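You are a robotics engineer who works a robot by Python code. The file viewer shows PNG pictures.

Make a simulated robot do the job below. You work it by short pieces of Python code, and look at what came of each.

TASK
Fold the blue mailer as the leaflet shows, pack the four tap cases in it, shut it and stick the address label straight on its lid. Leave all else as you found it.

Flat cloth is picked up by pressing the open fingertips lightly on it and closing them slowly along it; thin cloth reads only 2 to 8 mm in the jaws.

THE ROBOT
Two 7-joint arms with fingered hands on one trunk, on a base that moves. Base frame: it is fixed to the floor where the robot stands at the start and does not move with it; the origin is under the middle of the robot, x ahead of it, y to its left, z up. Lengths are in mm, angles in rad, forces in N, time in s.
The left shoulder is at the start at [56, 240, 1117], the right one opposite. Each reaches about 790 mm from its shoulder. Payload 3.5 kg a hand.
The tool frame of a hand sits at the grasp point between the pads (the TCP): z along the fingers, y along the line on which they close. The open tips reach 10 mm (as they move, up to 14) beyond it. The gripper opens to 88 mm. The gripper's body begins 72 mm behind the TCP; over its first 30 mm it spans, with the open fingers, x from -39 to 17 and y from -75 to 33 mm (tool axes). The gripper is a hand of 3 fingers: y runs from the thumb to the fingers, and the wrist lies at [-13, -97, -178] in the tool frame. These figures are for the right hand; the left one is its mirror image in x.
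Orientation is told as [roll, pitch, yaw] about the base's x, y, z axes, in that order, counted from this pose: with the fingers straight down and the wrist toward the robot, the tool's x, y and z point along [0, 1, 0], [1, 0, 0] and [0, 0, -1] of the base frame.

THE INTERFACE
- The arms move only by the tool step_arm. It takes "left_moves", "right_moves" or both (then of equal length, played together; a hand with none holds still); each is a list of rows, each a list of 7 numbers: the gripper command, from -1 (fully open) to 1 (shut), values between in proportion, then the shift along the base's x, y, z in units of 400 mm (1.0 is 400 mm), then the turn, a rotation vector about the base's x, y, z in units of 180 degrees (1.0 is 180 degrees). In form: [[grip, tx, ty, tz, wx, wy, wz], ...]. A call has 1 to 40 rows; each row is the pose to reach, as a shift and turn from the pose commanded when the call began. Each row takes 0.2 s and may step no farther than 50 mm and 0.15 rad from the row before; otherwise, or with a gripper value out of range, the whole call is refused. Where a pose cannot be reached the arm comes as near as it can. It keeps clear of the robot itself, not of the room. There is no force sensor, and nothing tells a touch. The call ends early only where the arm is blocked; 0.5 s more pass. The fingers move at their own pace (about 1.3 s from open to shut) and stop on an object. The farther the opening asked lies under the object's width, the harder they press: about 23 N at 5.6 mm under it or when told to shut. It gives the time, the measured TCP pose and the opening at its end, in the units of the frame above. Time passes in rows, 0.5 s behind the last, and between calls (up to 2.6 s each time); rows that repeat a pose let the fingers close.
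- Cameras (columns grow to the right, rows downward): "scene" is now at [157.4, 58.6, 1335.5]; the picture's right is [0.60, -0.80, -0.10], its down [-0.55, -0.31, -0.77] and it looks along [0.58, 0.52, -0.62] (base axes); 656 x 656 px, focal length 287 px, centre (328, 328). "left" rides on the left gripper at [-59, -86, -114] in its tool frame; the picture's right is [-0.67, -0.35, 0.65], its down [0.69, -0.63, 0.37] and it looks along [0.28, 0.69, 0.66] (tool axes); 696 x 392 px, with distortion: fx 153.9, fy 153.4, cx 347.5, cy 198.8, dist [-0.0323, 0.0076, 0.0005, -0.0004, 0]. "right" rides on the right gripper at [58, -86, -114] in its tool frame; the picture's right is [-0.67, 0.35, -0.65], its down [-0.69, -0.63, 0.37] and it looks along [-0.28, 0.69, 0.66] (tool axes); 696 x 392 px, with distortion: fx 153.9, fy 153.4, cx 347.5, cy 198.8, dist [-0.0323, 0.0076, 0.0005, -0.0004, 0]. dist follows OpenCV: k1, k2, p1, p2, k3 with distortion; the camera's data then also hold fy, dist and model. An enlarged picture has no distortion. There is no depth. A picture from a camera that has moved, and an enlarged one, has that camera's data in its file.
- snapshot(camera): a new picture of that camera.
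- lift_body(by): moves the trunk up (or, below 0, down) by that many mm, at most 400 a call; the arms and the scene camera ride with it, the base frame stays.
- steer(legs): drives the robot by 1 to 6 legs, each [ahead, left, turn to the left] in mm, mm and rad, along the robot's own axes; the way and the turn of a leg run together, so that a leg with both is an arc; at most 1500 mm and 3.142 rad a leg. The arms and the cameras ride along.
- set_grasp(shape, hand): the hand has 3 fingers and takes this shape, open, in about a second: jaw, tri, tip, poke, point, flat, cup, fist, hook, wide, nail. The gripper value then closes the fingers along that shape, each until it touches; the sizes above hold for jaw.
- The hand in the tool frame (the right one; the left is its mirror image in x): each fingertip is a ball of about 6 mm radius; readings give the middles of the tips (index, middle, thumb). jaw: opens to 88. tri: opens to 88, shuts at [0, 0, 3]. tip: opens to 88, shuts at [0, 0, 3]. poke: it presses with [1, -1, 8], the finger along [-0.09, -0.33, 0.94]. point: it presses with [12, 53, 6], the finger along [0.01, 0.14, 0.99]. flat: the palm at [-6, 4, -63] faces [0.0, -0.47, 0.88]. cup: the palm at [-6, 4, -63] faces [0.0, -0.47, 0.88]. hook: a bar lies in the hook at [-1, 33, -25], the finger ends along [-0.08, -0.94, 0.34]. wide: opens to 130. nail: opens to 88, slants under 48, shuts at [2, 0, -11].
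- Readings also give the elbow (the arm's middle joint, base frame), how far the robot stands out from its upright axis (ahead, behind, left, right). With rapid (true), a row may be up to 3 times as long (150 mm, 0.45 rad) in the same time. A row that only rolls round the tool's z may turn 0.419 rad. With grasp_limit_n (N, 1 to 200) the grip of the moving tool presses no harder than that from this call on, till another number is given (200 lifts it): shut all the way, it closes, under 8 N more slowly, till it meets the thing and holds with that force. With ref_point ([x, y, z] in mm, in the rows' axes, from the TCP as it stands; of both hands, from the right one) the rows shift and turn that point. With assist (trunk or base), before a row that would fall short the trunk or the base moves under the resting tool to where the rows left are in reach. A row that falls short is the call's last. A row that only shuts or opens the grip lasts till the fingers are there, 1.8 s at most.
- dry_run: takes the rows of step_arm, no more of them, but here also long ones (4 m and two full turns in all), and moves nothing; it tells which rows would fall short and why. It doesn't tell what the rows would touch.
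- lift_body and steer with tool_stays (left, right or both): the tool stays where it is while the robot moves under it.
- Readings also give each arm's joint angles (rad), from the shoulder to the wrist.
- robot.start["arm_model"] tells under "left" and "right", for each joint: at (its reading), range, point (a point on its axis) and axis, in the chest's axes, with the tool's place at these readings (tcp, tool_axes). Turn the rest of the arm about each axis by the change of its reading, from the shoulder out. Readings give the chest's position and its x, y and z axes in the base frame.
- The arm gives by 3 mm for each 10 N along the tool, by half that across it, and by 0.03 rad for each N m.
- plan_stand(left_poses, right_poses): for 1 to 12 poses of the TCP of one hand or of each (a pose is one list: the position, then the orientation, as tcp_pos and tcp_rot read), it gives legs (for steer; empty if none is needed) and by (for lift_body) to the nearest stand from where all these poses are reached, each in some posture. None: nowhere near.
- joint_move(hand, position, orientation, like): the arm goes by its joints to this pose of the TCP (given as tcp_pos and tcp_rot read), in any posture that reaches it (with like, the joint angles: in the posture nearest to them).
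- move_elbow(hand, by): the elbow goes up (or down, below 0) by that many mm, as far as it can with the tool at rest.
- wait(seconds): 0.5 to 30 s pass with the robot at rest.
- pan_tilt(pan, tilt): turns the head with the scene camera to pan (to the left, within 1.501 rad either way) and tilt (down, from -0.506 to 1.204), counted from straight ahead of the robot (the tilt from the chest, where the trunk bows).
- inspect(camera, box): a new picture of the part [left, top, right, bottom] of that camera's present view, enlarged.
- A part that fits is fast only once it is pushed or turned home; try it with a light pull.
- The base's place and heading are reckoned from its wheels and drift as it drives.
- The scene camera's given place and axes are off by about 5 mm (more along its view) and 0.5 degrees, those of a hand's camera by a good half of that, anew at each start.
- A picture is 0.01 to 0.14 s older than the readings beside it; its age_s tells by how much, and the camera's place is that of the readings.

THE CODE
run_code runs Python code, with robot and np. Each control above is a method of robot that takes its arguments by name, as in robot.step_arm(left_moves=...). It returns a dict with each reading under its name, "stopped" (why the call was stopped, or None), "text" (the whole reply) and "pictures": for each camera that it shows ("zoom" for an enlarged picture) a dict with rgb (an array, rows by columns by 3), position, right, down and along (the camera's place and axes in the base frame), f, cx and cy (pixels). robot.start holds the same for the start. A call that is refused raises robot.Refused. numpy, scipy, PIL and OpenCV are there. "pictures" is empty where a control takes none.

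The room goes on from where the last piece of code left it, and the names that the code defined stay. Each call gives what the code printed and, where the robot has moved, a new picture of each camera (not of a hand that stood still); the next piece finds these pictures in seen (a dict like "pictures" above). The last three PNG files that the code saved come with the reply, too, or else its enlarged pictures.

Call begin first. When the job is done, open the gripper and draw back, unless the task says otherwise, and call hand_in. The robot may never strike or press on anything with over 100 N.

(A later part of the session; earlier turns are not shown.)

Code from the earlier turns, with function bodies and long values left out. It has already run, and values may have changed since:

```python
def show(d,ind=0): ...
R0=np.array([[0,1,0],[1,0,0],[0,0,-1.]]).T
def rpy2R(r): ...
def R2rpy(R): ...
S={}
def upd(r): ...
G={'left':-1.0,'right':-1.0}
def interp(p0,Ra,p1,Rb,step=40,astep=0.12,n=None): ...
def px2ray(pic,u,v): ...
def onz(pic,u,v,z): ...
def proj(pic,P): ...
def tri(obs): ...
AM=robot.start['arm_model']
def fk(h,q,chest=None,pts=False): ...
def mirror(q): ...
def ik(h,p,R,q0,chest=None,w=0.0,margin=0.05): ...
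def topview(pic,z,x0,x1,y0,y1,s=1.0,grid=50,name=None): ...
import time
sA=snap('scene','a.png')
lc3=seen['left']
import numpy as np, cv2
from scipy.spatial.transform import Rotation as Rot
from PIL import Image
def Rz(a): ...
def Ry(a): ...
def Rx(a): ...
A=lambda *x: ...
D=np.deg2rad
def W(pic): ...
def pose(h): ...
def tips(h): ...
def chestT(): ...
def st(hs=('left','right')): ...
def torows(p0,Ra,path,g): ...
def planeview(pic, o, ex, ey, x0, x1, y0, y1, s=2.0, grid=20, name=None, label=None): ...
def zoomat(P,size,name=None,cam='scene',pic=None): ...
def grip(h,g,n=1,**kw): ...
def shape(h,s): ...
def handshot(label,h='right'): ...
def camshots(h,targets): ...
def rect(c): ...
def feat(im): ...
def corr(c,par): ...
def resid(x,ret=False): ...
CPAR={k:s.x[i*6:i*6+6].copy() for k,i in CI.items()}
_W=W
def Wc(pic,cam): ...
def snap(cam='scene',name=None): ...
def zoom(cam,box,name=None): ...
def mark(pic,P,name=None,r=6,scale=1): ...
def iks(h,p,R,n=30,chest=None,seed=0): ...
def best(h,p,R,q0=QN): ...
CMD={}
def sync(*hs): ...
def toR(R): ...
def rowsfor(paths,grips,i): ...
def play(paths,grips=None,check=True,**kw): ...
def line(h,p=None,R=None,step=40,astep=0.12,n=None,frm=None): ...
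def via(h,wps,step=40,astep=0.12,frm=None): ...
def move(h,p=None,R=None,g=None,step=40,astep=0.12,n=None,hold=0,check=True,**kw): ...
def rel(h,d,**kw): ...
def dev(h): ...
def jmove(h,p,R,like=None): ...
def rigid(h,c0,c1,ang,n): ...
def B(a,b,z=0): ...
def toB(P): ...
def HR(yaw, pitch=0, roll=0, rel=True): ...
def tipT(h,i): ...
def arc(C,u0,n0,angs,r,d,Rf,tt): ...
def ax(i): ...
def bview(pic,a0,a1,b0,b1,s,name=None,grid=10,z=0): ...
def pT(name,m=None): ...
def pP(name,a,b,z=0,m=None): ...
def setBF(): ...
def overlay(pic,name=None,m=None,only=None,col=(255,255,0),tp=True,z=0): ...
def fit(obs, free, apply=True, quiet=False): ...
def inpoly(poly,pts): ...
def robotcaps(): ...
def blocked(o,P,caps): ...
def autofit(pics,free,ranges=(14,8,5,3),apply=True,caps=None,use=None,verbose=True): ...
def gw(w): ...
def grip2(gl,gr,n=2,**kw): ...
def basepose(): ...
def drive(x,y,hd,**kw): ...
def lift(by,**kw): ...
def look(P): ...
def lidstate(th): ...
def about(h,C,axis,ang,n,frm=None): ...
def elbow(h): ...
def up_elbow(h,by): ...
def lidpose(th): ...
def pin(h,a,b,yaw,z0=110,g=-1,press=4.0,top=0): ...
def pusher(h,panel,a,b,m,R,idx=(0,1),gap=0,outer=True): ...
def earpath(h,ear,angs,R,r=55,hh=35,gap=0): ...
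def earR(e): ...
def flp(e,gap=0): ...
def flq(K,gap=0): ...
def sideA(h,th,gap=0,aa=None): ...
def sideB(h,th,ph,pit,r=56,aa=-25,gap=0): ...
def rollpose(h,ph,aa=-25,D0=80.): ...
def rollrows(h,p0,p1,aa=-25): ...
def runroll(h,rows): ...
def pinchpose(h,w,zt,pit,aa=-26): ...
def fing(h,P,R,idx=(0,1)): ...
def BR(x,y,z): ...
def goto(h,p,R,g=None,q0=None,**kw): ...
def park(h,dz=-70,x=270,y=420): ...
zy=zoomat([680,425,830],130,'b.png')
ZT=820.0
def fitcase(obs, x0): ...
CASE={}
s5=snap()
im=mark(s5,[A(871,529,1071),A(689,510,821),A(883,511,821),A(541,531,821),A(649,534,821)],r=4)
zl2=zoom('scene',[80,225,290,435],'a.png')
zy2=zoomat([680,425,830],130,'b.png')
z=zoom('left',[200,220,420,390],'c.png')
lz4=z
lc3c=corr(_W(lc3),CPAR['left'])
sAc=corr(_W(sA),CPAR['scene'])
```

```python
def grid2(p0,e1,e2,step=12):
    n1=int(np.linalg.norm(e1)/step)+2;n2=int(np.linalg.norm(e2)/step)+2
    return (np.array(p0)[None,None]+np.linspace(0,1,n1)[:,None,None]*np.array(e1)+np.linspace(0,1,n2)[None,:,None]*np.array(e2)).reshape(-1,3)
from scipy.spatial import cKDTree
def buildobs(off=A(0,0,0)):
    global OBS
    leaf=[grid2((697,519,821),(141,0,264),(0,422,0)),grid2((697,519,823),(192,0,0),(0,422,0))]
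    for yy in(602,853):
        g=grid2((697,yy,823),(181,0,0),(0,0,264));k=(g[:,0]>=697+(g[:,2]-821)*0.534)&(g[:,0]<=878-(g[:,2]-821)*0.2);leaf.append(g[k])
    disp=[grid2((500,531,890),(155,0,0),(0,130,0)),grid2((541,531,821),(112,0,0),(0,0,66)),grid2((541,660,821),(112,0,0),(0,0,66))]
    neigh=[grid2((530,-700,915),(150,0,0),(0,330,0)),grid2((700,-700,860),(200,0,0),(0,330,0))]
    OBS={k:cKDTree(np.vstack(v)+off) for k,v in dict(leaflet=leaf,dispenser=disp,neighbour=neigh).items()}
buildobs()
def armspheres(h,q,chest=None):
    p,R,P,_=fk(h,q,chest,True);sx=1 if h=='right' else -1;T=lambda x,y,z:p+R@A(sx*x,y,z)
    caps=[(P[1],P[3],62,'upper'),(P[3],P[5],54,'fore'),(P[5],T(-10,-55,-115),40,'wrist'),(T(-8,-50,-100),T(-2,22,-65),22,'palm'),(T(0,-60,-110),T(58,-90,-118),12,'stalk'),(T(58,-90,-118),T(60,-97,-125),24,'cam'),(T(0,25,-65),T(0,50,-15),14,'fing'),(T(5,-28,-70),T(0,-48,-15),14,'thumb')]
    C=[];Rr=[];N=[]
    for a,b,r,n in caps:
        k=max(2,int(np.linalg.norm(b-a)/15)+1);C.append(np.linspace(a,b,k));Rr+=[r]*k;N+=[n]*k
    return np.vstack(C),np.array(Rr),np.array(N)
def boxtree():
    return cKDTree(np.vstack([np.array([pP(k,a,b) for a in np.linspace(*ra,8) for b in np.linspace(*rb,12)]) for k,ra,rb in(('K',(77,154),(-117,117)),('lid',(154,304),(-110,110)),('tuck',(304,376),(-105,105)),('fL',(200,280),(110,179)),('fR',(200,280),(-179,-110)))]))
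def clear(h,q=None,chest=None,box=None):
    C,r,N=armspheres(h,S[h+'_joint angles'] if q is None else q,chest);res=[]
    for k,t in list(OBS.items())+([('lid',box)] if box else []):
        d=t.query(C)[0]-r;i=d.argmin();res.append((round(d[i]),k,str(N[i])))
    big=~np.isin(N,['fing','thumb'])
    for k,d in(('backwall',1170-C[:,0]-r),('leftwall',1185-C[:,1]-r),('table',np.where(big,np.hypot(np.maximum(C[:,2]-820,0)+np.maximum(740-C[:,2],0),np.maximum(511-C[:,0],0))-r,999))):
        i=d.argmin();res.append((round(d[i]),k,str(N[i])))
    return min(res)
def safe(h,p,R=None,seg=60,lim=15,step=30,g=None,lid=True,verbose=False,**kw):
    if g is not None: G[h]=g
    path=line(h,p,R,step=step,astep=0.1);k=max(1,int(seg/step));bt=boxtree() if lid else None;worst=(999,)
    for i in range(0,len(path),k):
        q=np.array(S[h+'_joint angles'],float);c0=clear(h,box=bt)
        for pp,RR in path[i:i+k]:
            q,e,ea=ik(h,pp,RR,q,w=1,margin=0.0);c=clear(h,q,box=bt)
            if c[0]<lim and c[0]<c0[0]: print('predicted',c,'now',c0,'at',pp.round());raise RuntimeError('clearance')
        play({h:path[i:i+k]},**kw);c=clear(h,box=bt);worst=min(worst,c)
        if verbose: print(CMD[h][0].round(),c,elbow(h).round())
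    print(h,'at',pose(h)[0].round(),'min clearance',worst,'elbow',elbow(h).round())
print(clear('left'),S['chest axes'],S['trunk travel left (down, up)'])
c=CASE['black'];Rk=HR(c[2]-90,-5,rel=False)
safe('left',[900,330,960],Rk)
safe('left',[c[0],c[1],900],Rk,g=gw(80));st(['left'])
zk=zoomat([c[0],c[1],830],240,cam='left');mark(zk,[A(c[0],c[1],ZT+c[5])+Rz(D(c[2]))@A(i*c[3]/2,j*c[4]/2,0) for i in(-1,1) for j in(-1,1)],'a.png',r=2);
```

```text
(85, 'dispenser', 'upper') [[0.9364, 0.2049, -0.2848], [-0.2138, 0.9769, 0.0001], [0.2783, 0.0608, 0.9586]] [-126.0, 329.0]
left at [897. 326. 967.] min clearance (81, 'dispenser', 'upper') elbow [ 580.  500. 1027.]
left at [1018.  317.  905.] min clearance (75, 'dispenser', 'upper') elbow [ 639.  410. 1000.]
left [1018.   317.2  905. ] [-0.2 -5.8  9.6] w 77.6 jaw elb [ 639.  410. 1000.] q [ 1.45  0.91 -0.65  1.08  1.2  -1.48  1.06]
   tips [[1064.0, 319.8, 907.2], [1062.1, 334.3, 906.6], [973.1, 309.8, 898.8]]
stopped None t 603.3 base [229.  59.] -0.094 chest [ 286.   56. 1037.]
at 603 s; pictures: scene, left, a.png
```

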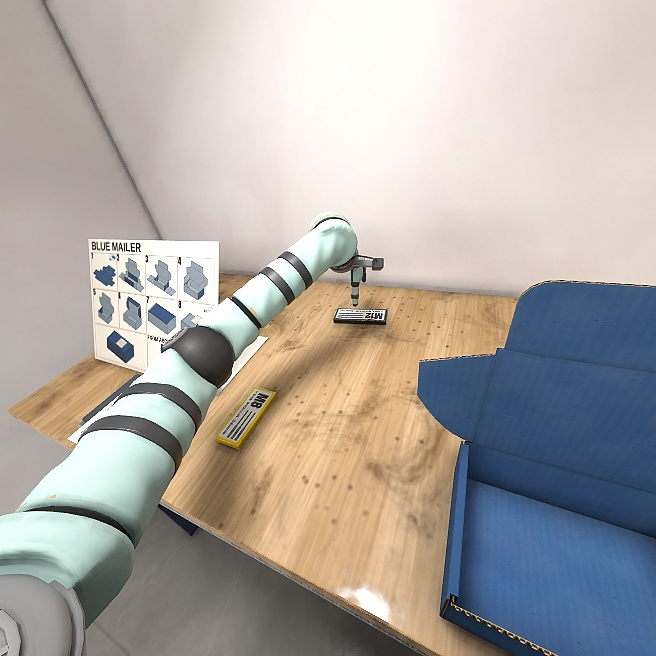

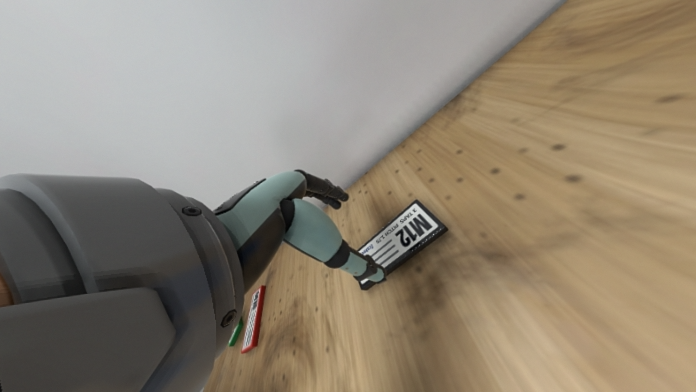

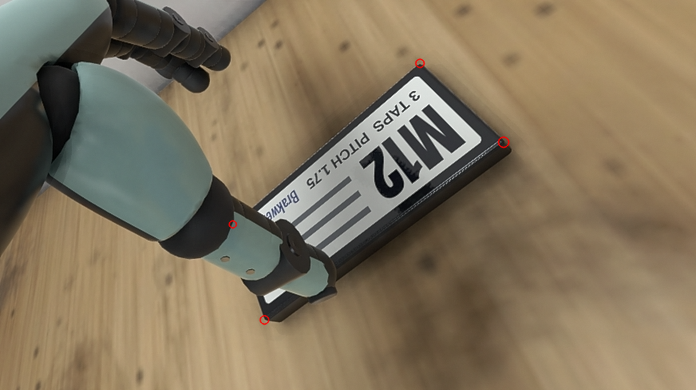

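```python
def pick(h,c,yaw,pit=0,z=831.0,lim=15):
    R=HR(yaw,pit,rel=False);sync(h)
    safe(h,[c[0],c[1],850],R,g=gw(76),lim=lim,step=25);sync(h)
    move(h,[c[0],c[1],z+2],R,step=8,check=False);d0=dev(h)[0];move(h,A(c[0],c[1],z)-d0*A(1,1,0),R,check=False);print('down',d0,dev(h),tips(h)[:,2].round(1))
    grip(h,1,2,grasp_limit_n=14);print('width',S[h+'_width'],dev(h),tips(h).round())
    rel(h,[0,0,30],step=8,check=False);print('width',S[h+'_width'])
pick('left',c,c[2]-90)
zk=zoomat(pose('left')[0],240,cam='left',name='a.png');z=zoomat(pose('left')[0],110,'b.png')
```

```text
left at [1024.  324.  851.] min clearance (79, 'table', 'palm') elbow [646. 393. 988.]
down [-1.  -1.5  1.2] (array([-0. , -2.6,  0.4]), array([ 0. , -0.2,  0.3])) [828.8 828.8 828.7]
width 45.7 (array([-0.1, -2.7,  0.5]), array([ 0. , -0.3,  0.2])) [[1052.  321.  829.]
 [1052.  335.  828.]
 [ 994.  316.  829.]]
width 45.6
at 609 s; pictures: scene, left, a.png, b.png
```

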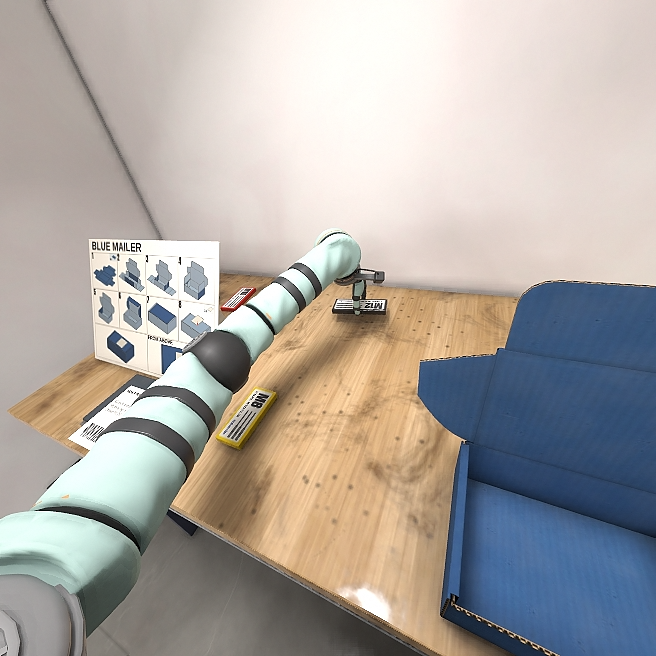

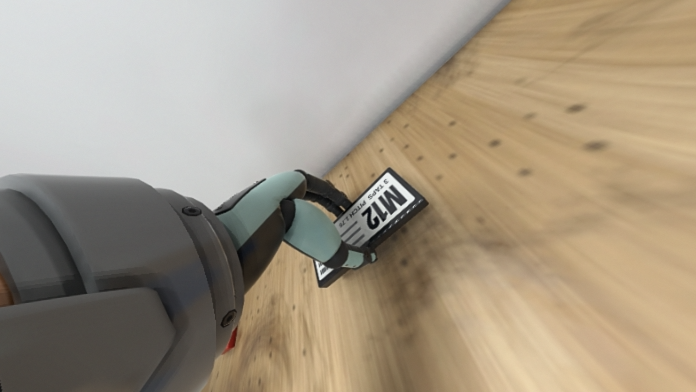

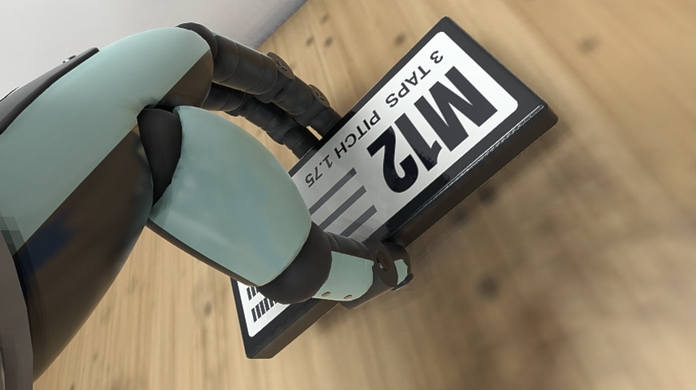

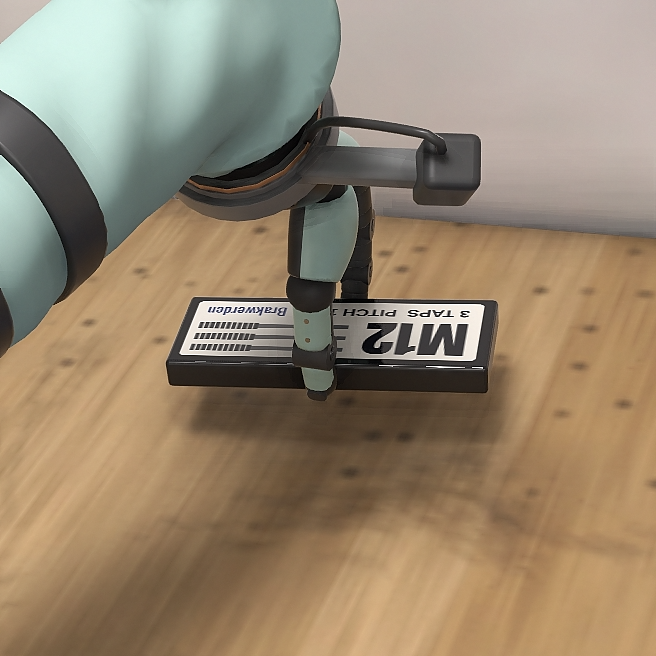

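```python
safe('left',[900,320,930],step=30)
safe('left',[690,290,980],HR(-5,0,rel=False),step=30);st(['left'])
lift(75);drive(105,-130,0);look([630,-50,860])
z=zoomat(B(20,0,80),380);autofit(z,['x','y','yaw','K','F']);overlay(z,'b.png');st()
```

```text
left at [899. 319. 929.] min clearance (67, 'dispenser', 'upper') elbow [ 592.  488. 1012.]
left at [688. 288. 979.] min clearance (79, 'dispenser', 'upper') elbow [ 463.  562. 1111.]
left [688.4 287.7 979.1] [ 0.2 -0.1 -4.8] w 45.1 jaw elb [ 463.  562. 1111.] q [ 1.11  1.76 -0.34  2.43  1.98 -1.68  1.64]
   tips [[716.5, 280.3, 976.0], [719.4, 293.9, 975.8], [658.0, 290.4, 976.9]]
stopped None t 614.9 base [229.  59.] -0.096 chest [ 284.   56. 1040.]
base [ 105. -131.] 0.1
{'x': 620.1, 'y': -55.0, 'yaw': -0.2, 'K': 87.3, 'F': 85.0} n 180 med 0.18 inl {'F': 28, 'eFL': 3, 'eFR': 1, 'eKL': 5, 'fL': 27, 'fR': 27, 'iL': 7, 'iR': 6, 'lid': 3, 'sL': 10, 'sR': 10, 'tuck': 42}
left [ 541.8  140.2 1055.8] [-0.2 -0.2  0.7] w 44.6 jaw elb [ 281.  389. 1188.] q [ 1.19  1.65 -0.62  2.34  1.86 -1.66  1.6 ]
   tips [[570.4, 135.5, 1052.8], [572.0, 149.3, 1052.5], [511.8, 140.3, 1053.5]]
right [ 372.9 -548.  1050.8] [-0.2  0.2 15.2] w 72.9 jaw elb [  13. -634. 1149.] q [-1.02  1.21  1.51  2.37  2.27 -1.41  0.42]
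   tips [[411.2, -532.0, 1046.7], [415.1, -545.5, 1046.4], [332.1, -558.7, 1047.9]]
stopped None t 619.7 base [ 105. -131.] 0.001 chest [ 126. -129. 1125.]
at 620 s; pictures: scene, right, left, b.png
```

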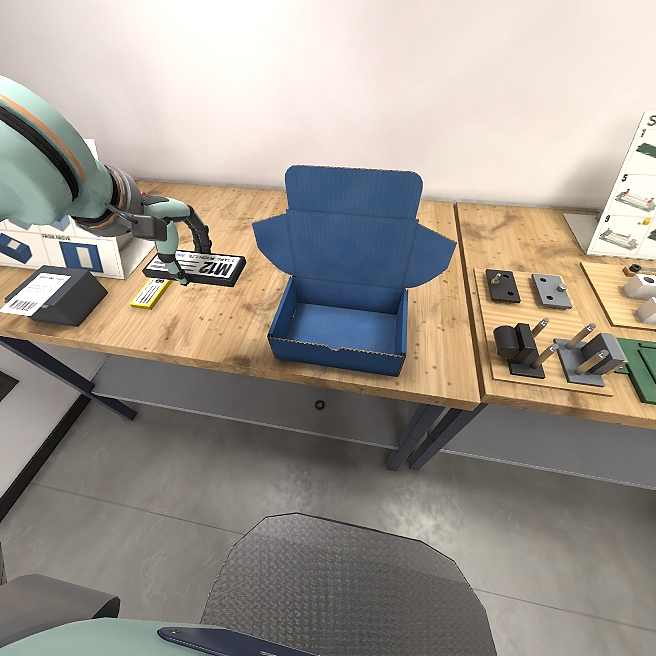

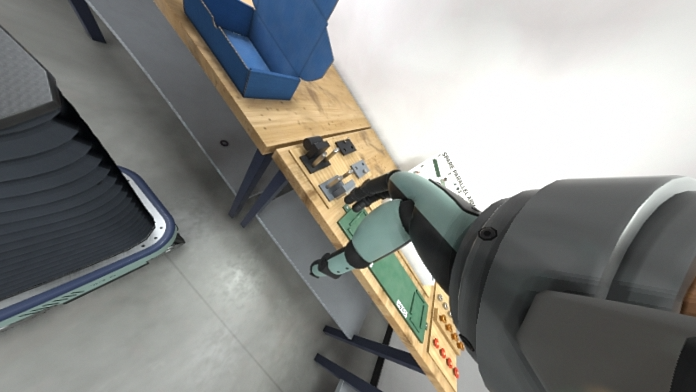

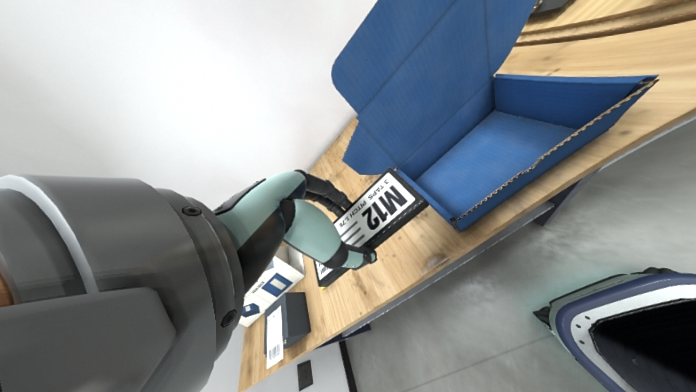

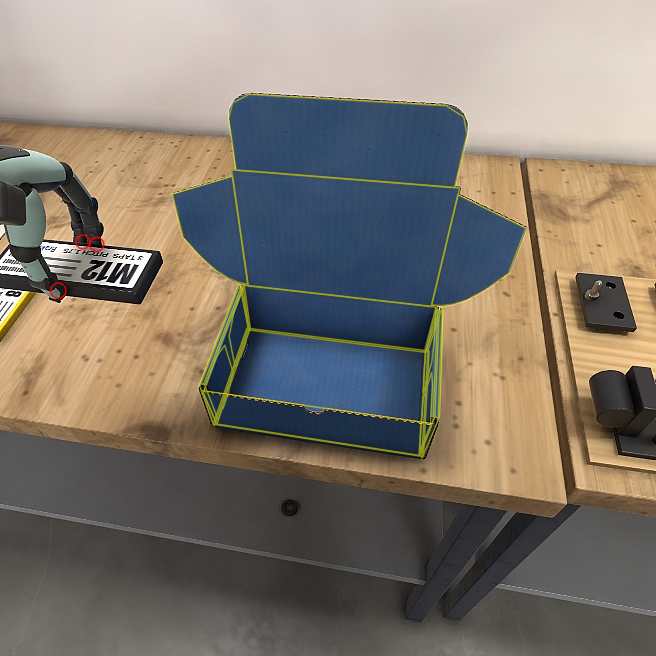

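```python
def fixelbow(h):
    for i in range(3):
        if S[h+'_joint angles'][1]>1.35: up_elbow(h,-70)
def place(h,ztop,a=6,b=0,yaw=0,dz=11.4):
    R=HR(yaw)
    safe(h,B(a-10,b,135),R,lim=5);sync(h)
    move(h,B(a,b,ztop+dz+22),R,step=15);sync(h)
    move(h,B(a,b,ztop+dz+4),R,step=6,check=False);d0=dev(h)[0]
    move(h,B(a,b,ztop+dz-0.3)-d0,R,step=3,check=False);print('placed',d0,dev(h),S[h+'_width'])
    grip(h,gw(64),2,grasp_limit_n=200)
    move(h,B(a-3,b,125),R,step=15)
fixelbow('left')
place('left',0)
safe('left',B(-40,200,170),HR(-30))
z=zoomat(B(0,0,30),170,'a.png');st(['left'])
```

```text
left elbow [ 316.  382. 1115.] None (array([ 3. ,  2. , -0.5]), array([-0.2,  0.2, -0. ]))
left elbow [ 344.  351. 1052.] None (array([ 3. ,  1.7, -0.2]), array([-0.1,  0.1, -0.1]))
left at [617. -53. 956.] min clearance (23, 'lid', 'fing') elbow [ 444.  201. 1000.]
placed [-1.4 -0.2  1.3] (array([-2.3, -0.8,  0.8]), array([-0.3, -0.1, -0.1])) 45.1
left at [579. 145. 994.] min clearance (33, 'lid', 'fing') elbow [329. 334. 988.]
left [579.4 145.  994.4] [ -0.4   0.3 -30.2] w 66.6 jaw elb [329. 334. 988.] q [ 0.67  0.94  0.07  2.1   1.9  -2.1   0.9 ]
   tips [[610.5, 121.7, 990.7], [616.5, 133.6, 989.6], [546.1, 164.5, 991.4]]
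stopped None t 635.7 base [ 105. -131.] 0.001 chest [ 126. -129. 1122.]
at 636 s; pictures: scene, left, a.png
```

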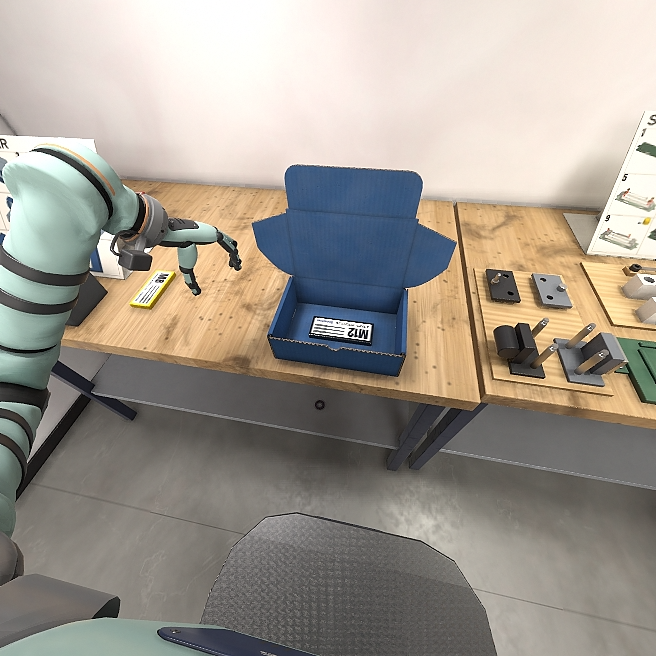

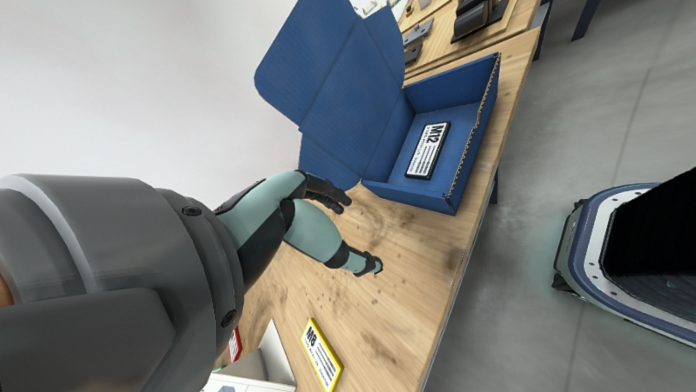

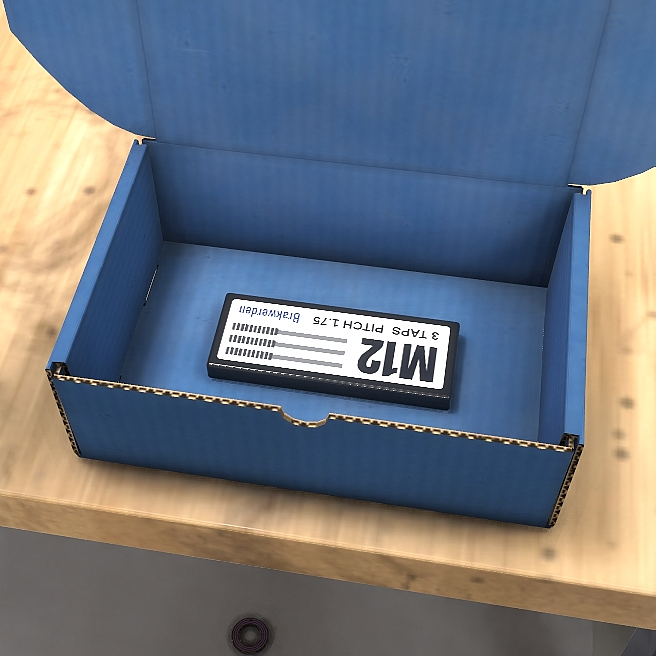

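```python
def chestat(x,y,hd,z):
    dx=np.interp(z,[1040,1121,1175,1327],[55,27,5,-26]);pi=np.interp(z,[1040,1121,1175,1327],[0.289,0.174,0.111,-0.03])
    return A(x,y,0)+Rz(D(hd))@A(dx,0,z),Rz(D(hd))@Ry(pi)
def ikj(h,p,R,q0,chest,elb=None,we=0.05,it=60):
    rg=np.array(AM[h]['range']);q=np.array(q0,float)
    for i in range(it):
        tp,tR,P,Ax=fk(h,q,chest,True)
        J=np.vstack([np.cross(Ax,tp-P).T,200*Ax.T]);e=np.concatenate([p-tp,200*Rot.from_matrix(R@tR.T).as_rotvec()])
        Jp=J.T@np.linalg.inv(J@J.T+100*np.eye(6));dq=Jp@e
        if elb is not None and i<it-8:
            Je=np.zeros((3,7));Je[:,:3]=np.cross(Ax[:3],P[3]-P[:3]).T
            g=Je.T@(elb-P[3])/300**2;dq+=(np.eye(7)-Jp@J)@g*0.7
        dq*=min(1,0.3/(abs(dq).max()+1e-9));q=np.clip(q+dq,rg[:,0]+0.05,rg[:,1]-0.05)
        if elb is None and np.linalg.norm(e)<0.3: break
    tp,tR=fk(h,q,chest);return q,np.linalg.norm(p-tp)+200*np.linalg.norm(Rot.from_matrix(R@tR.T).as_rotvec())
CASE['green']=A(1040,862,52,112,51,12.5)
t=time.time();out=[]
for name,yaw in(('red',-85),('green',-38)):
    c=CASE[name];R=HR(yaw,0,rel=False);p=A(c[0],c[1],831);res=[]
    for y in(700,780,860):
        for hd in(-85,-65,-45):
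            for z in(1130,1220,1300):
                ch=chestat(285,y,hd,z);sh=ch[0]+ch[1]@A(32,238,2)
                if np.linalg.norm(p+R@A(13,-97,-178)-sh)>590: continue
                for el in(A(0,0,400),A(0,300,250),A(0,400,0)):
                    q,e=ikj('left',p,R,A(1.2,1.2,-1,1,1.5,-1.3,0.3),ch,elb=(sh+p)/2+el,it=40)
                    if e<2:
                        rg=np.array(AM['left']['range']);res.append((clear('left',q,ch),y,hd,z,q.round(2).tolist(),fk('left',q,ch,True)[2][3].round().tolist()))
    res.sort(key=lambda r:-r[0][0]);print(name,len(res))
    for r in res[:10]: print('  ',r)
print(time.time()-t)
```

```text
red 22
   ((-11, 'leaflet', 'fore'), 860, -85, 1220, [-0.46, 1.33, -0.06, 0.9, 2.81, -0.89, -1.21], [810.0, 930.0, 1154.0])
   ((-11, 'leaflet', 'fore'), 860, -85, 1220, [-0.46, 1.33, -0.06, 0.9, 2.81, -0.89, -1.21], [810.0, 930.0, 1153.0])
   ((-17, 'leaflet', 'fore'), 860, -65, 1130, [0.13, 1.24, 0.15, 1.14, 2.07, -1.28, -0.54], [801.0, 991.0, 1030.0])
   ((-17, 'leaflet', 'fore'), 860, -65, 1220, [0.56, 1.31, -1.02, 0.77, 2.81, -0.88, -1.14], [811.0, 943.0, 1145.0])
   ((-18, 'leaflet', 'fore'), 780, -65, 1220, [0.23, 1.37, -0.7, 0.85, 2.81, -0.94, -1.21], [802.0, 920.0, 1147.0])
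   ((-19, 'leaflet', 'fore'), 860, -65, 1220, [0.53, 1.3, -0.96, 0.77, 2.76, -0.89, -1.12], [810.0, 944.0, 1142.0])
   ((-21, 'leaflet', 'fore'), 860, -65, 1130, [0.38, 1.63, -0.75, 1.15, 2.78, -0.84, -0.97], [822.0, 976.0, 1130.0])
   ((-28, 'leaflet', 'fore'), 700, -65, 1220, [-0.04, 1.35, -0.39, 0.8, 2.81, -1.08, -1.28], [786.0, 881.0, 1142.0])
   ((-28, 'leaflet', 'fore'), 700, -65, 1220, [-0.04, 1.35, -0.39, 0.8, 2.81, -1.09, -1.28], [786.0, 881.0, 1141.0])
   ((-30, 'leaflet', 'fore'), 860, -45, 1130, [0.96, 1.01, -0.6, 0.82, 2.07, -1.27, -0.61], [796.0, 981.0, 1041.0])
green 47
   ((23, 'leftwall', 'upper'), 860, -45, 1130, [0.97, 1.57, -1.29, 1.42, 1.64, -0.51, 0.49], [781.0, 1100.0, 1142.0])
   ((22, 'leaflet', 'fore'), 780, -45, 1130, [0.14, 1.26, 0.03, 1.39, 1.56, -1.02, 0.24], [727.0, 1080.0, 1033.0])
   ((20, 'leaflet', 'fore'), 860, -65, 1220, [-0.27, 1.07, 0.24, 1.28, 1.36, -0.81, 0.23], [740.0, 1083.0, 1085.0])
   ((20, 'leaflet', 'fore'), 860, -45, 1220, [0.48, 1.04, -0.45, 1.05, 1.36, -0.81, 0.23], [740.0, 1084.0, 1085.0])
   ((18, 'leaflet', 'fore'), 860, -65, 1220, [1.13, 1.6, -2.37, 1.3, 1.51, 0.31, 0.68], [818.0, 960.0, 1250.0])
   ((15, 'leaflet', 'fore'), 860, -65, 1220, [0.44, 1.68, -1.42, 1.31, 0.92, 0.06, 1.17], [807.0, 1012.0, 1230.0])
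   ((14, 'leaflet', 'fore'), 860, -45, 1220, [0.85, 1.26, -1.34, 1.07, 1.72, -0.39, 0.25], [773.0, 1069.0, 1164.0])
   ((13, 'leaflet', 'fore'), 780, -65, 1220, [0.73, 1.7, -2.04, 1.26, 1.2, 0.43, 0.83], [808.0, 926.0, 1245.0])
   ((13, 'leaflet', 'fore'), 860, -65, 1300, [0.83, 1.28, -2.36, 0.96, 1.54, 0.44, 0.81], [809.0, 933.0, 1246.0])
   ((12, 'leaflet', 'fore'), 860, -45, 1130, [1.79, 1.45, -2.49, 1.41, 2.4, -0.1, -0.12], [794.0, 1036.0, 1209.0])
3.0316460132598877
at 636 s; pictures: none, as the robot has not moved
```

```python
def search(h,p,Rs,ys,hds,zs,bx=285,top=8):
    res=[];s_=1 if h=='left' else -1;rg=np.array(AM[h]['range'])
    for lab,R in Rs:
        wr=p+R@A(13*s_,-97,-178)
        for y in ys:
            for hd in hds:
                for z in zs:
                    ch=chestat(bx,y,hd,z);sh=ch[0]+ch[1]@A(32,238*s_,2);dd=np.linalg.norm(wr-sh)
                    if dd>580: continue
                    for el in(A(0,0,400),A(150,-400,0),A(0,400,100),A(100,-300,250)):
                        for q0 in(A(1.0,1.0,-0.8,1,1.5,-1.3,0.3),A(1.0,1.0,-0.8,1,-1.5,1.3,-2.0)):
                            q,e=ikj(h,p,R,q0,ch,elb=(sh+wr)/2+el,it=36)
                            if e<2: res.append((clear(h,q,ch),lab,y,hd,z,round(dd),q.round(2).tolist(),fk(h,q,ch,True)[2][3].round().tolist(),np.minimum(q-rg[:,0],rg[:,1]-q).min().round(2)))
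    res.sort(key=lambda r:-r[0][0]);print(h,len(res));seen_=set()
    for r in res:
        if r[1:5] in seen_: continue
        seen_.add(r[1:5]);print('  ',r)
        if len(seen_)>=top: break
t=time.time()
c=CASE['red'];p=A(c[0],c[1],831)
search('right',p,[((95,ro),HR(95,0,ro,rel=False)) for ro in(0,12,-12)],(250,330,410,490,570),(50,70,90),(1040,1130,1220,1300))
search('left',p,[((-85,ro),HR(-85,0,ro,rel=False)) for ro in(0,12,-12)],(500,620,740,860),(-90,-70),(1130,1220,1300))
print(time.time()-t)
```

```text
right 96
   ((47, 'leaflet', 'fore'), (95, -12), 330, 70, 1040, 563, [1.07, 1.41, -0.74, 1.0, 2.09, -1.06, -0.49], [847.0, 395.0, 1019.0], np.float64(0.78))
   ((47, 'leaflet', 'fore'), (95, -12), 410, 70, 1040, 525, [0.53, 1.54, -0.25, 1.24, 2.1, -1.06, -0.49], [848.0, 395.0, 1019.0], np.float64(0.76))
   ((42, 'leaflet', 'fore'), (95, -12), 490, 50, 1040, 542, [1.24, 1.32, -0.91, 1.2, 2.1, -1.07, -0.52], [841.0, 399.0, 1020.0], np.float64(0.76))
   ((38, 'leaflet', 'fore'), (95, -12), 410, 50, 1040, 579, [1.47, 1.09, -1.08, 0.91, 2.11, -1.07, -0.54], [837.0, 403.0, 1021.0], np.float64(0.76))
   ((31, 'leaflet', 'fore'), (95, -12), 570, 90, 1220, 536, [-0.06, 1.69, -1.35, 1.1, 0.74, 0.82, 0.42], [830.0, 604.0, 1226.0], np.float64(0.87))
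   ((30, 'leaflet', 'upper'), (95, 0), 410, 70, 1040, 560, [0.79, 1.51, -0.48, 0.99, 2.4, -1.28, -0.54], [850.0, 427.0, 1020.0], np.float64(0.46))
   ((30, 'leaflet', 'fore'), (95, -12), 570, 50, 1040, 513, [0.91, 1.48, -0.62, 1.35, 2.16, -1.09, -0.59], [827.0, 410.0, 1020.0], np.float64(0.7))
   ((25, 'leaflet', 'fore'), (95, -12), 250, 90, 1040, 572, [0.42, 1.55, -0.13, 0.81, 2.2, -1.1, -0.61], [822.0, 415.0, 1018.0], np.float64(0.67))
left 93
   ((28, 'leaflet', 'fore'), (-85, 12), 860, -90, 1220, 520, [-0.17, 1.72, -1.29, 1.19, 0.97, 0.73, 0.38], [825.0, 833.0, 1237.0], np.float64(0.84))
   ((26, 'leaflet', 'fore'), (-85, 0), 860, -90, 1220, 554, [-0.06, 1.62, -1.41, 0.91, 0.58, 1.0, 0.76], [826.0, 831.0, 1206.0], np.float64(0.88))
   ((22, 'leaflet', 'fore'), (-85, 12), 740, -90, 1220, 531, [-0.38, 1.65, -1.4, 1.1, 1.03, 1.11, 0.16], [824.0, 745.0, 1223.0], np.float64(0.77))
   ((22, 'leaflet', 'fore'), (-85, 12), 860, -90, 1300, 559, [0.01, 1.43, -1.51, 0.86, 0.91, 0.73, 0.45], [818.0, 839.0, 1231.0], np.float64(0.82))
   ((15, 'leaflet', 'fore'), (-85, 0), 740, -90, 1220, 565, [-0.49, 1.51, -1.15, 0.78, 0.55, 1.25, 0.57], [819.0, 769.0, 1191.0], np.float64(0.66))
   ((15, 'leaflet', 'fore'), (-85, 12), 620, -70, 1220, 544, [0.6, 1.59, -2.36, 0.98, 0.92, 1.21, 0.15], [819.0, 724.0, 1210.0], np.float64(0.21))
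   ((15, 'leaflet', 'fore'), (-85, 12), 740, -90, 1300, 566, [-0.4, 1.36, -1.18, 0.77, 0.76, 0.93, 0.35], [809.0, 787.0, 1222.0], np.float64(0.73))
   ((15, 'leaflet', 'fore'), (-85, 12), 860, -90, 1130, 490, [-0.04, 1.99, -1.54, 1.39, 1.03, 0.97, 0.32], [810.0, 784.0, 1222.0], np.float64(0.57))
13.954496383666992
at 636 s; pictures: none, as the robot has not moved
```

```python
sc=snap()
print('shelf edge',[onz(sc,u,v,303).round() for u,v in((200,398),(380,448))],'leg feet',[onz(sc,u,v,0).round() for u,v in((393,470),(135,420))])
r1=snap('right');z1=zoomat(BR(150,-150,150),200,cam='right',pic=r1)
c0=CMD['right'];safe('right',BR(330,-480,900),Rz(D(60))@Ry(D(25))@R0,lid=False)
r2=snap('right');z2=zoomat(BR(50,-150,150),330,cam='right',pic=r2)
def gridmark(p,zz):
    im=np.ascontiguousarray(p['rgb'].copy())
    for e,col in((200,(255,0,0)),(250,(0,255,0))):
        P=np.concatenate([np.linspace(BR(*a,zz),BR(*b,zz),12) for a,b in(((e,e),(e,-e)),((e,-e),(-e,-e)))]);cv2.polylines(im,[proj(p,P).astype(np.int32)],False,col,1,cv2.LINE_AA)
    return im
Image.fromarray(np.vstack([np.hstack([gridmark(z1,0),gridmark(z1,200)]),np.hstack([gridmark(z2,0),gridmark(z2,200)])])).save('a.png')
print(S['stands out'])
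```

```text
shelf edge [array([609., 480., 303.]), array([ 550., -202.,  303.])] leg feet [array([ 556., -289.,    0.]), array([554., 913.,   0.])]
right at [ 437. -610.  899.] min clearance (56, 'neighbour', 'fing') elbow [ 165. -668. 1180.]
[536.0, 259.0, 538.0, 600.0]
at 641 s; pictures: scene, right, a.png
```

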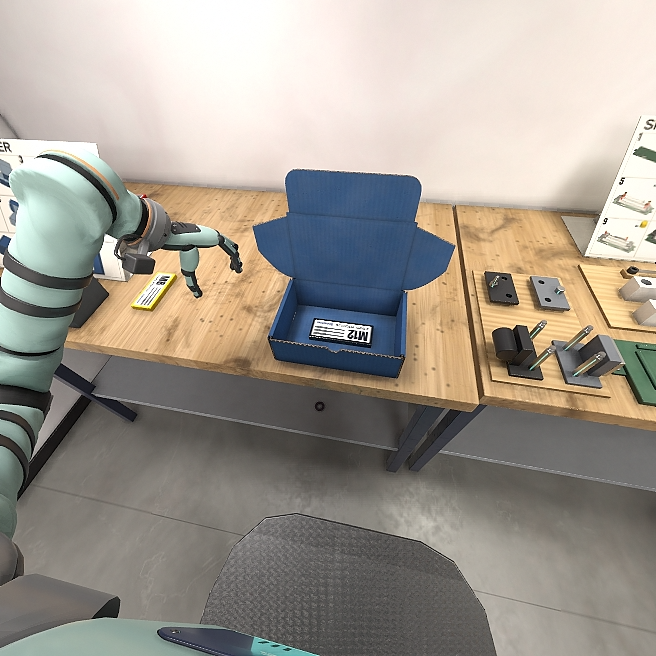

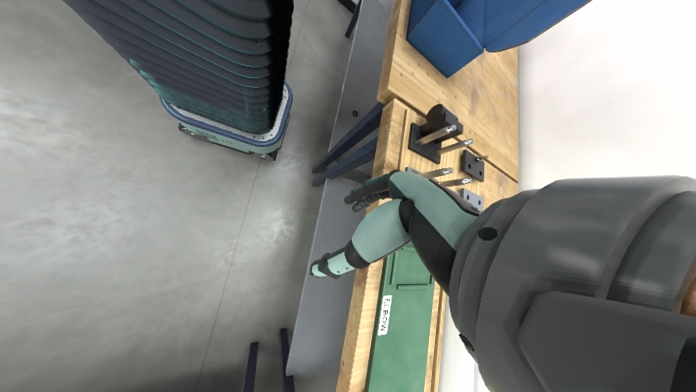

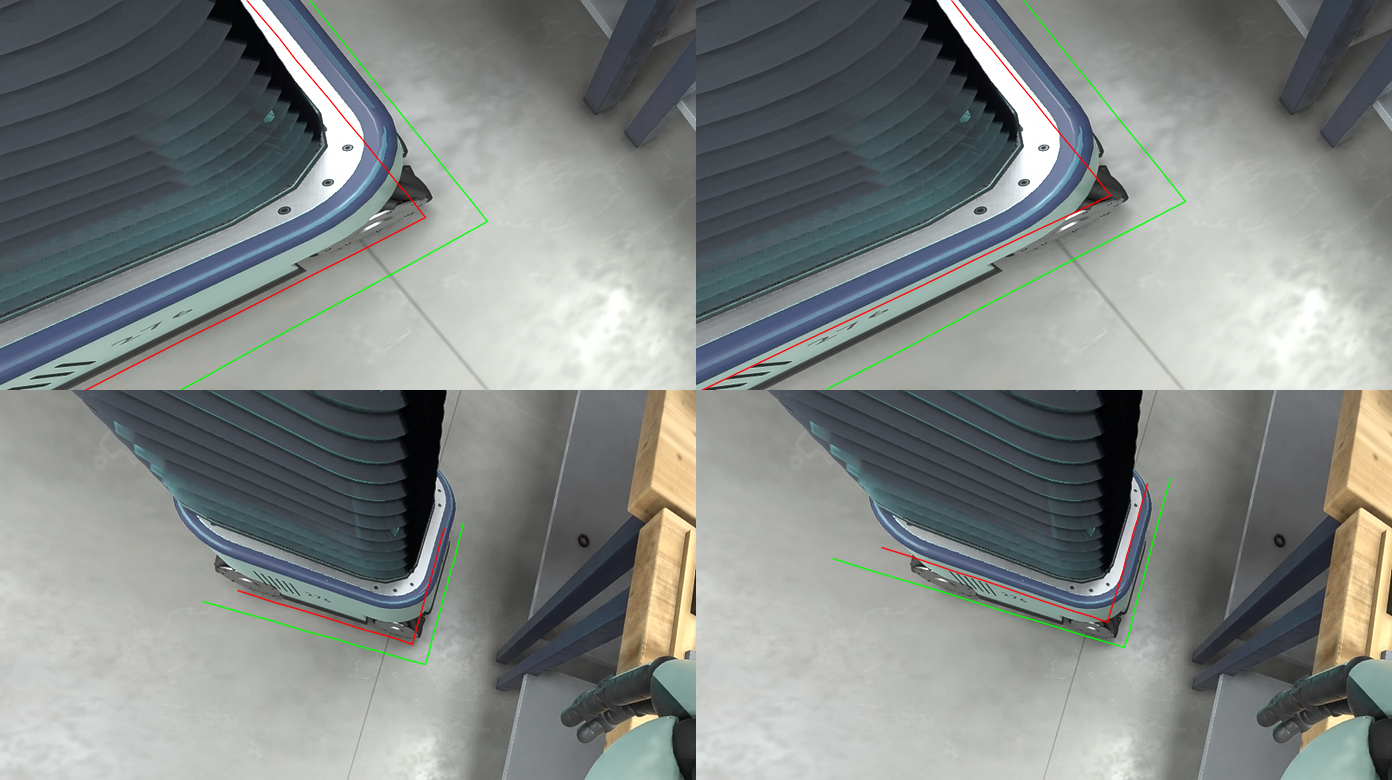

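```python
safe('right',BR(280,-420,1050),Rz(D(15))@R0,lid=False)
safe('left',BR(300,400,1050),Rz(D(-15))@R0)
drive(-80,150,0);drive(-80,380,78);lift(-80);st()
ch=chestat(285,380,78,1042)
c=CASE['red']
wps=[(A(960,400,960),HR(80,-10,-5,rel=False)),(A(1020,560,910),HR(95,0,-12,rel=False)),(A(c[0],c[1],875),HR(95,0,-12,rel=False)),(A(c[0],c[1],831),HR(95,0,-12,rel=False))]
q,e=ikj('right',*wps[0],A(0.5,1.3,-0.3,1.5,2.0,-1.2,-0.3),ch,elb=A(750,200,980));qpre=q.copy();bt=boxtree()
for p,R in [wps[0]]+via('right',wps[1:],step=40,frm=wps[0]):
    q,e=ikj('right',p,R,q,ch);print(p.round(),q.round(2),round(e,1),clear('right',q,ch,bt),fk('right',q,ch,True)[2][3].round())
look([700,500,900])
```

```text
right at [ 386. -549. 1050.] min clearance (63, 'neighbour', 'fing') elbow [  36. -646. 1127.]
left at [ 404.  270. 1050.] min clearance (112, 'lid', 'fing') elbow [ 146.  396. 1013.]
base [-85. 156.] -0.1
base [-83. 386.] 77.3
left [-405.3  760.8  972.3] [-0.1  0.5 62.6] w 66.6 jaw elb [-592.  461. 1025.] q [-0.74  1.19  1.54  2.42  2.35 -1.64  0.65]
   tips [[-383.7, 793.0, 968.5], [-395.9, 798.4, 967.5], [-423.3, 726.5, 969.4]]
right [391.1 563.6 971.6] [-0.1  0.2 92.4] w 72.9 jaw elb [ 389.  198. 1055.] q [-0.98  1.1   1.63  2.39  2.37 -1.46  0.4 ]
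   tips [[383.9, 604.5, 967.6], [398.0, 605.3, 967.2], [392.5, 521.4, 968.6]]
stopped None t 657.2 base [-83. 386.] 1.349 chest [ -69.  438. 1036.]
[960. 400. 960.] [-0.66  0.83  1.62  1.72  2.4  -1.9  -0.1 ] 0.0 (0, 'lid', 'upper') [720. 182. 954.]
[972. 432. 950.] [-0.6   0.89  1.54  1.71  2.33 -1.88 -0.12] 0.0 (25, 'lid', 'upper') [740. 201. 952.]
[984. 464. 940.] [-0.53  0.96  1.46  1.68  2.26 -1.86 -0.15] 0.0 (53, 'lid', 'upper') [759. 221. 951.]
[996. 496. 930.] [-0.46  1.03  1.36  1.63  2.2  -1.84 -0.19] 0.0 (71, 'table', 'upper') [776. 243. 953.]
[1008.  528.  920.] [-0.38  1.11  1.26  1.57  2.14 -1.81 -0.23] 0.0 (74, 'table', 'upper') [793. 267. 956.]
[1020.  560.  910.] [-0.3   1.18  1.14  1.49  2.09 -1.78 -0.29] 0.0 (79, 'table', 'upper') [807. 293. 961.]
[1022.  593.  903.] [-0.21  1.22  1.03  1.46  2.04 -1.72 -0.29] 0.0 (81, 'table', 'upper') [816. 313. 963.]
[1024.  627.  896.] [-0.12  1.27  0.9   1.42  2.   -1.65 -0.29] 0.0 (76, 'leaflet', 'fore') [824. 335. 966.]
[1026.  660.  889.] [-0.01  1.31  0.76  1.36  1.96 -1.58 -0.29] 0.0 (66, 'leaflet', 'fore') [831. 358. 971.]
[1028.  694.  882.] [ 0.12  1.35  0.59  1.29  1.93 -1.52 -0.3 ] 0.0 (55, 'leaflet', 'fore') [836. 384. 976.]
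[1030.  727.  875.] [ 0.29  1.37  0.41  1.21  1.9  -1.47 -0.32] 0.0 (43, 'leaflet', 'upper') [839. 412. 979.]
[1030.  727.  853.] [ 0.28  1.33  0.41  1.21  1.86 -1.44 -0.35] 0.0 (43, 'leaflet', 'upper') [837. 411. 966.]
[1030.  727.  831.] [ 0.28  1.29  0.4   1.21  1.83 -1.4  -0.38] 0.0 (43, 'leaflet', 'upper') [834. 411. 954.]
at 659 s; pictures: scene, right, left
```

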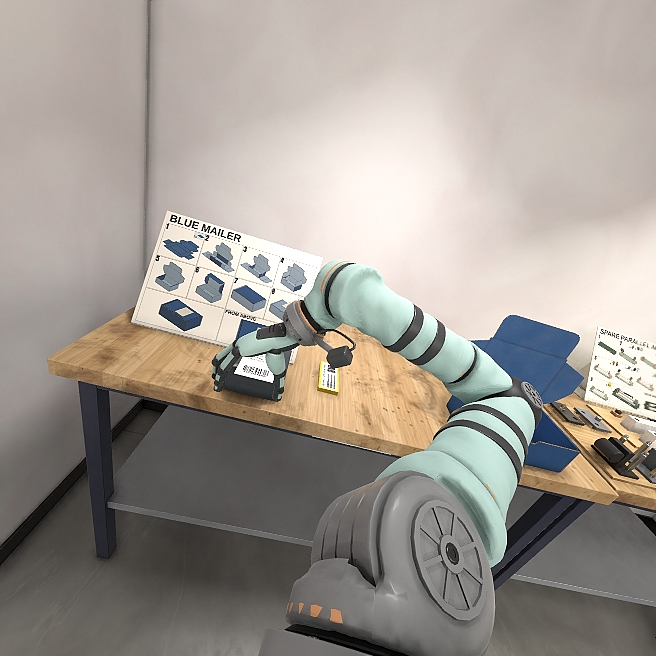

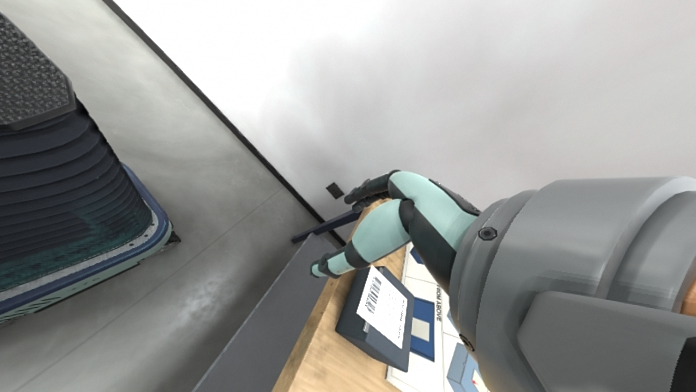

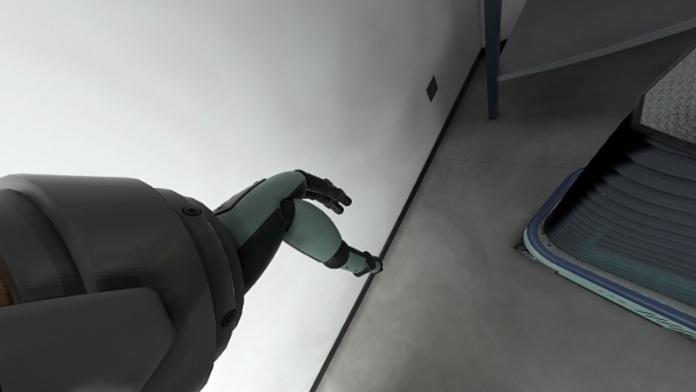

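```python
safe('right',[520,420,980],HR(75,-5,rel=False))
safe('right',[685,400,960],HR(55,-10,rel=False));st(['right'])
s6=snap()
im=mark(s6,[A(838,519,1084),A(838,941,1084),A(697,519,821),A(697,941,821),A(541,531,821),A(675,420,832),pP('fL',273,179),pP('tuck',376,84),pP('tuck',376,-84)],r=4)
Image.fromarray(im).crop((60,170,656,500)).resize((1490,825),Image.BICUBIC).save('a.png')
q=np.array(S['right_joint angles']);cp,cR=chestT()
for dx in (0,100,200,300,368): print(dx,clear('right',q,(cp+A(dx,0,0),cR),bt))
```

```text
right at [520. 424. 978.] min clearance (93, 'dispenser', 'fing') elbow [324. 153. 991.]
right at [683. 401. 958.] min clearance (89, 'leaflet', 'fing') elbow [383. 208. 977.]
right [682.6 401.4 957.8] [  0.2 -10.   55.2] w 72.9 jaw elb [383. 208. 977.] q [-0.67  1.    1.56  1.45  2.11 -1.67  0.06]
   tips [[701.7, 438.3, 961.1], [713.4, 430.5, 960.7], [658.8, 367.9, 947.4]]
stopped None t 665.8 base [-83. 386.] 1.349 chest [ -68.  440. 1032.]
0 (89, 'leaflet', 'fing')
100 (72, 'leaflet', 'fing')
200 (61, 'lid', 'fore')
300 (22, 'lid', 'upper')
368 (39, 'lid', 'upper')
at 666 s; pictures: scene, right, a.png
```

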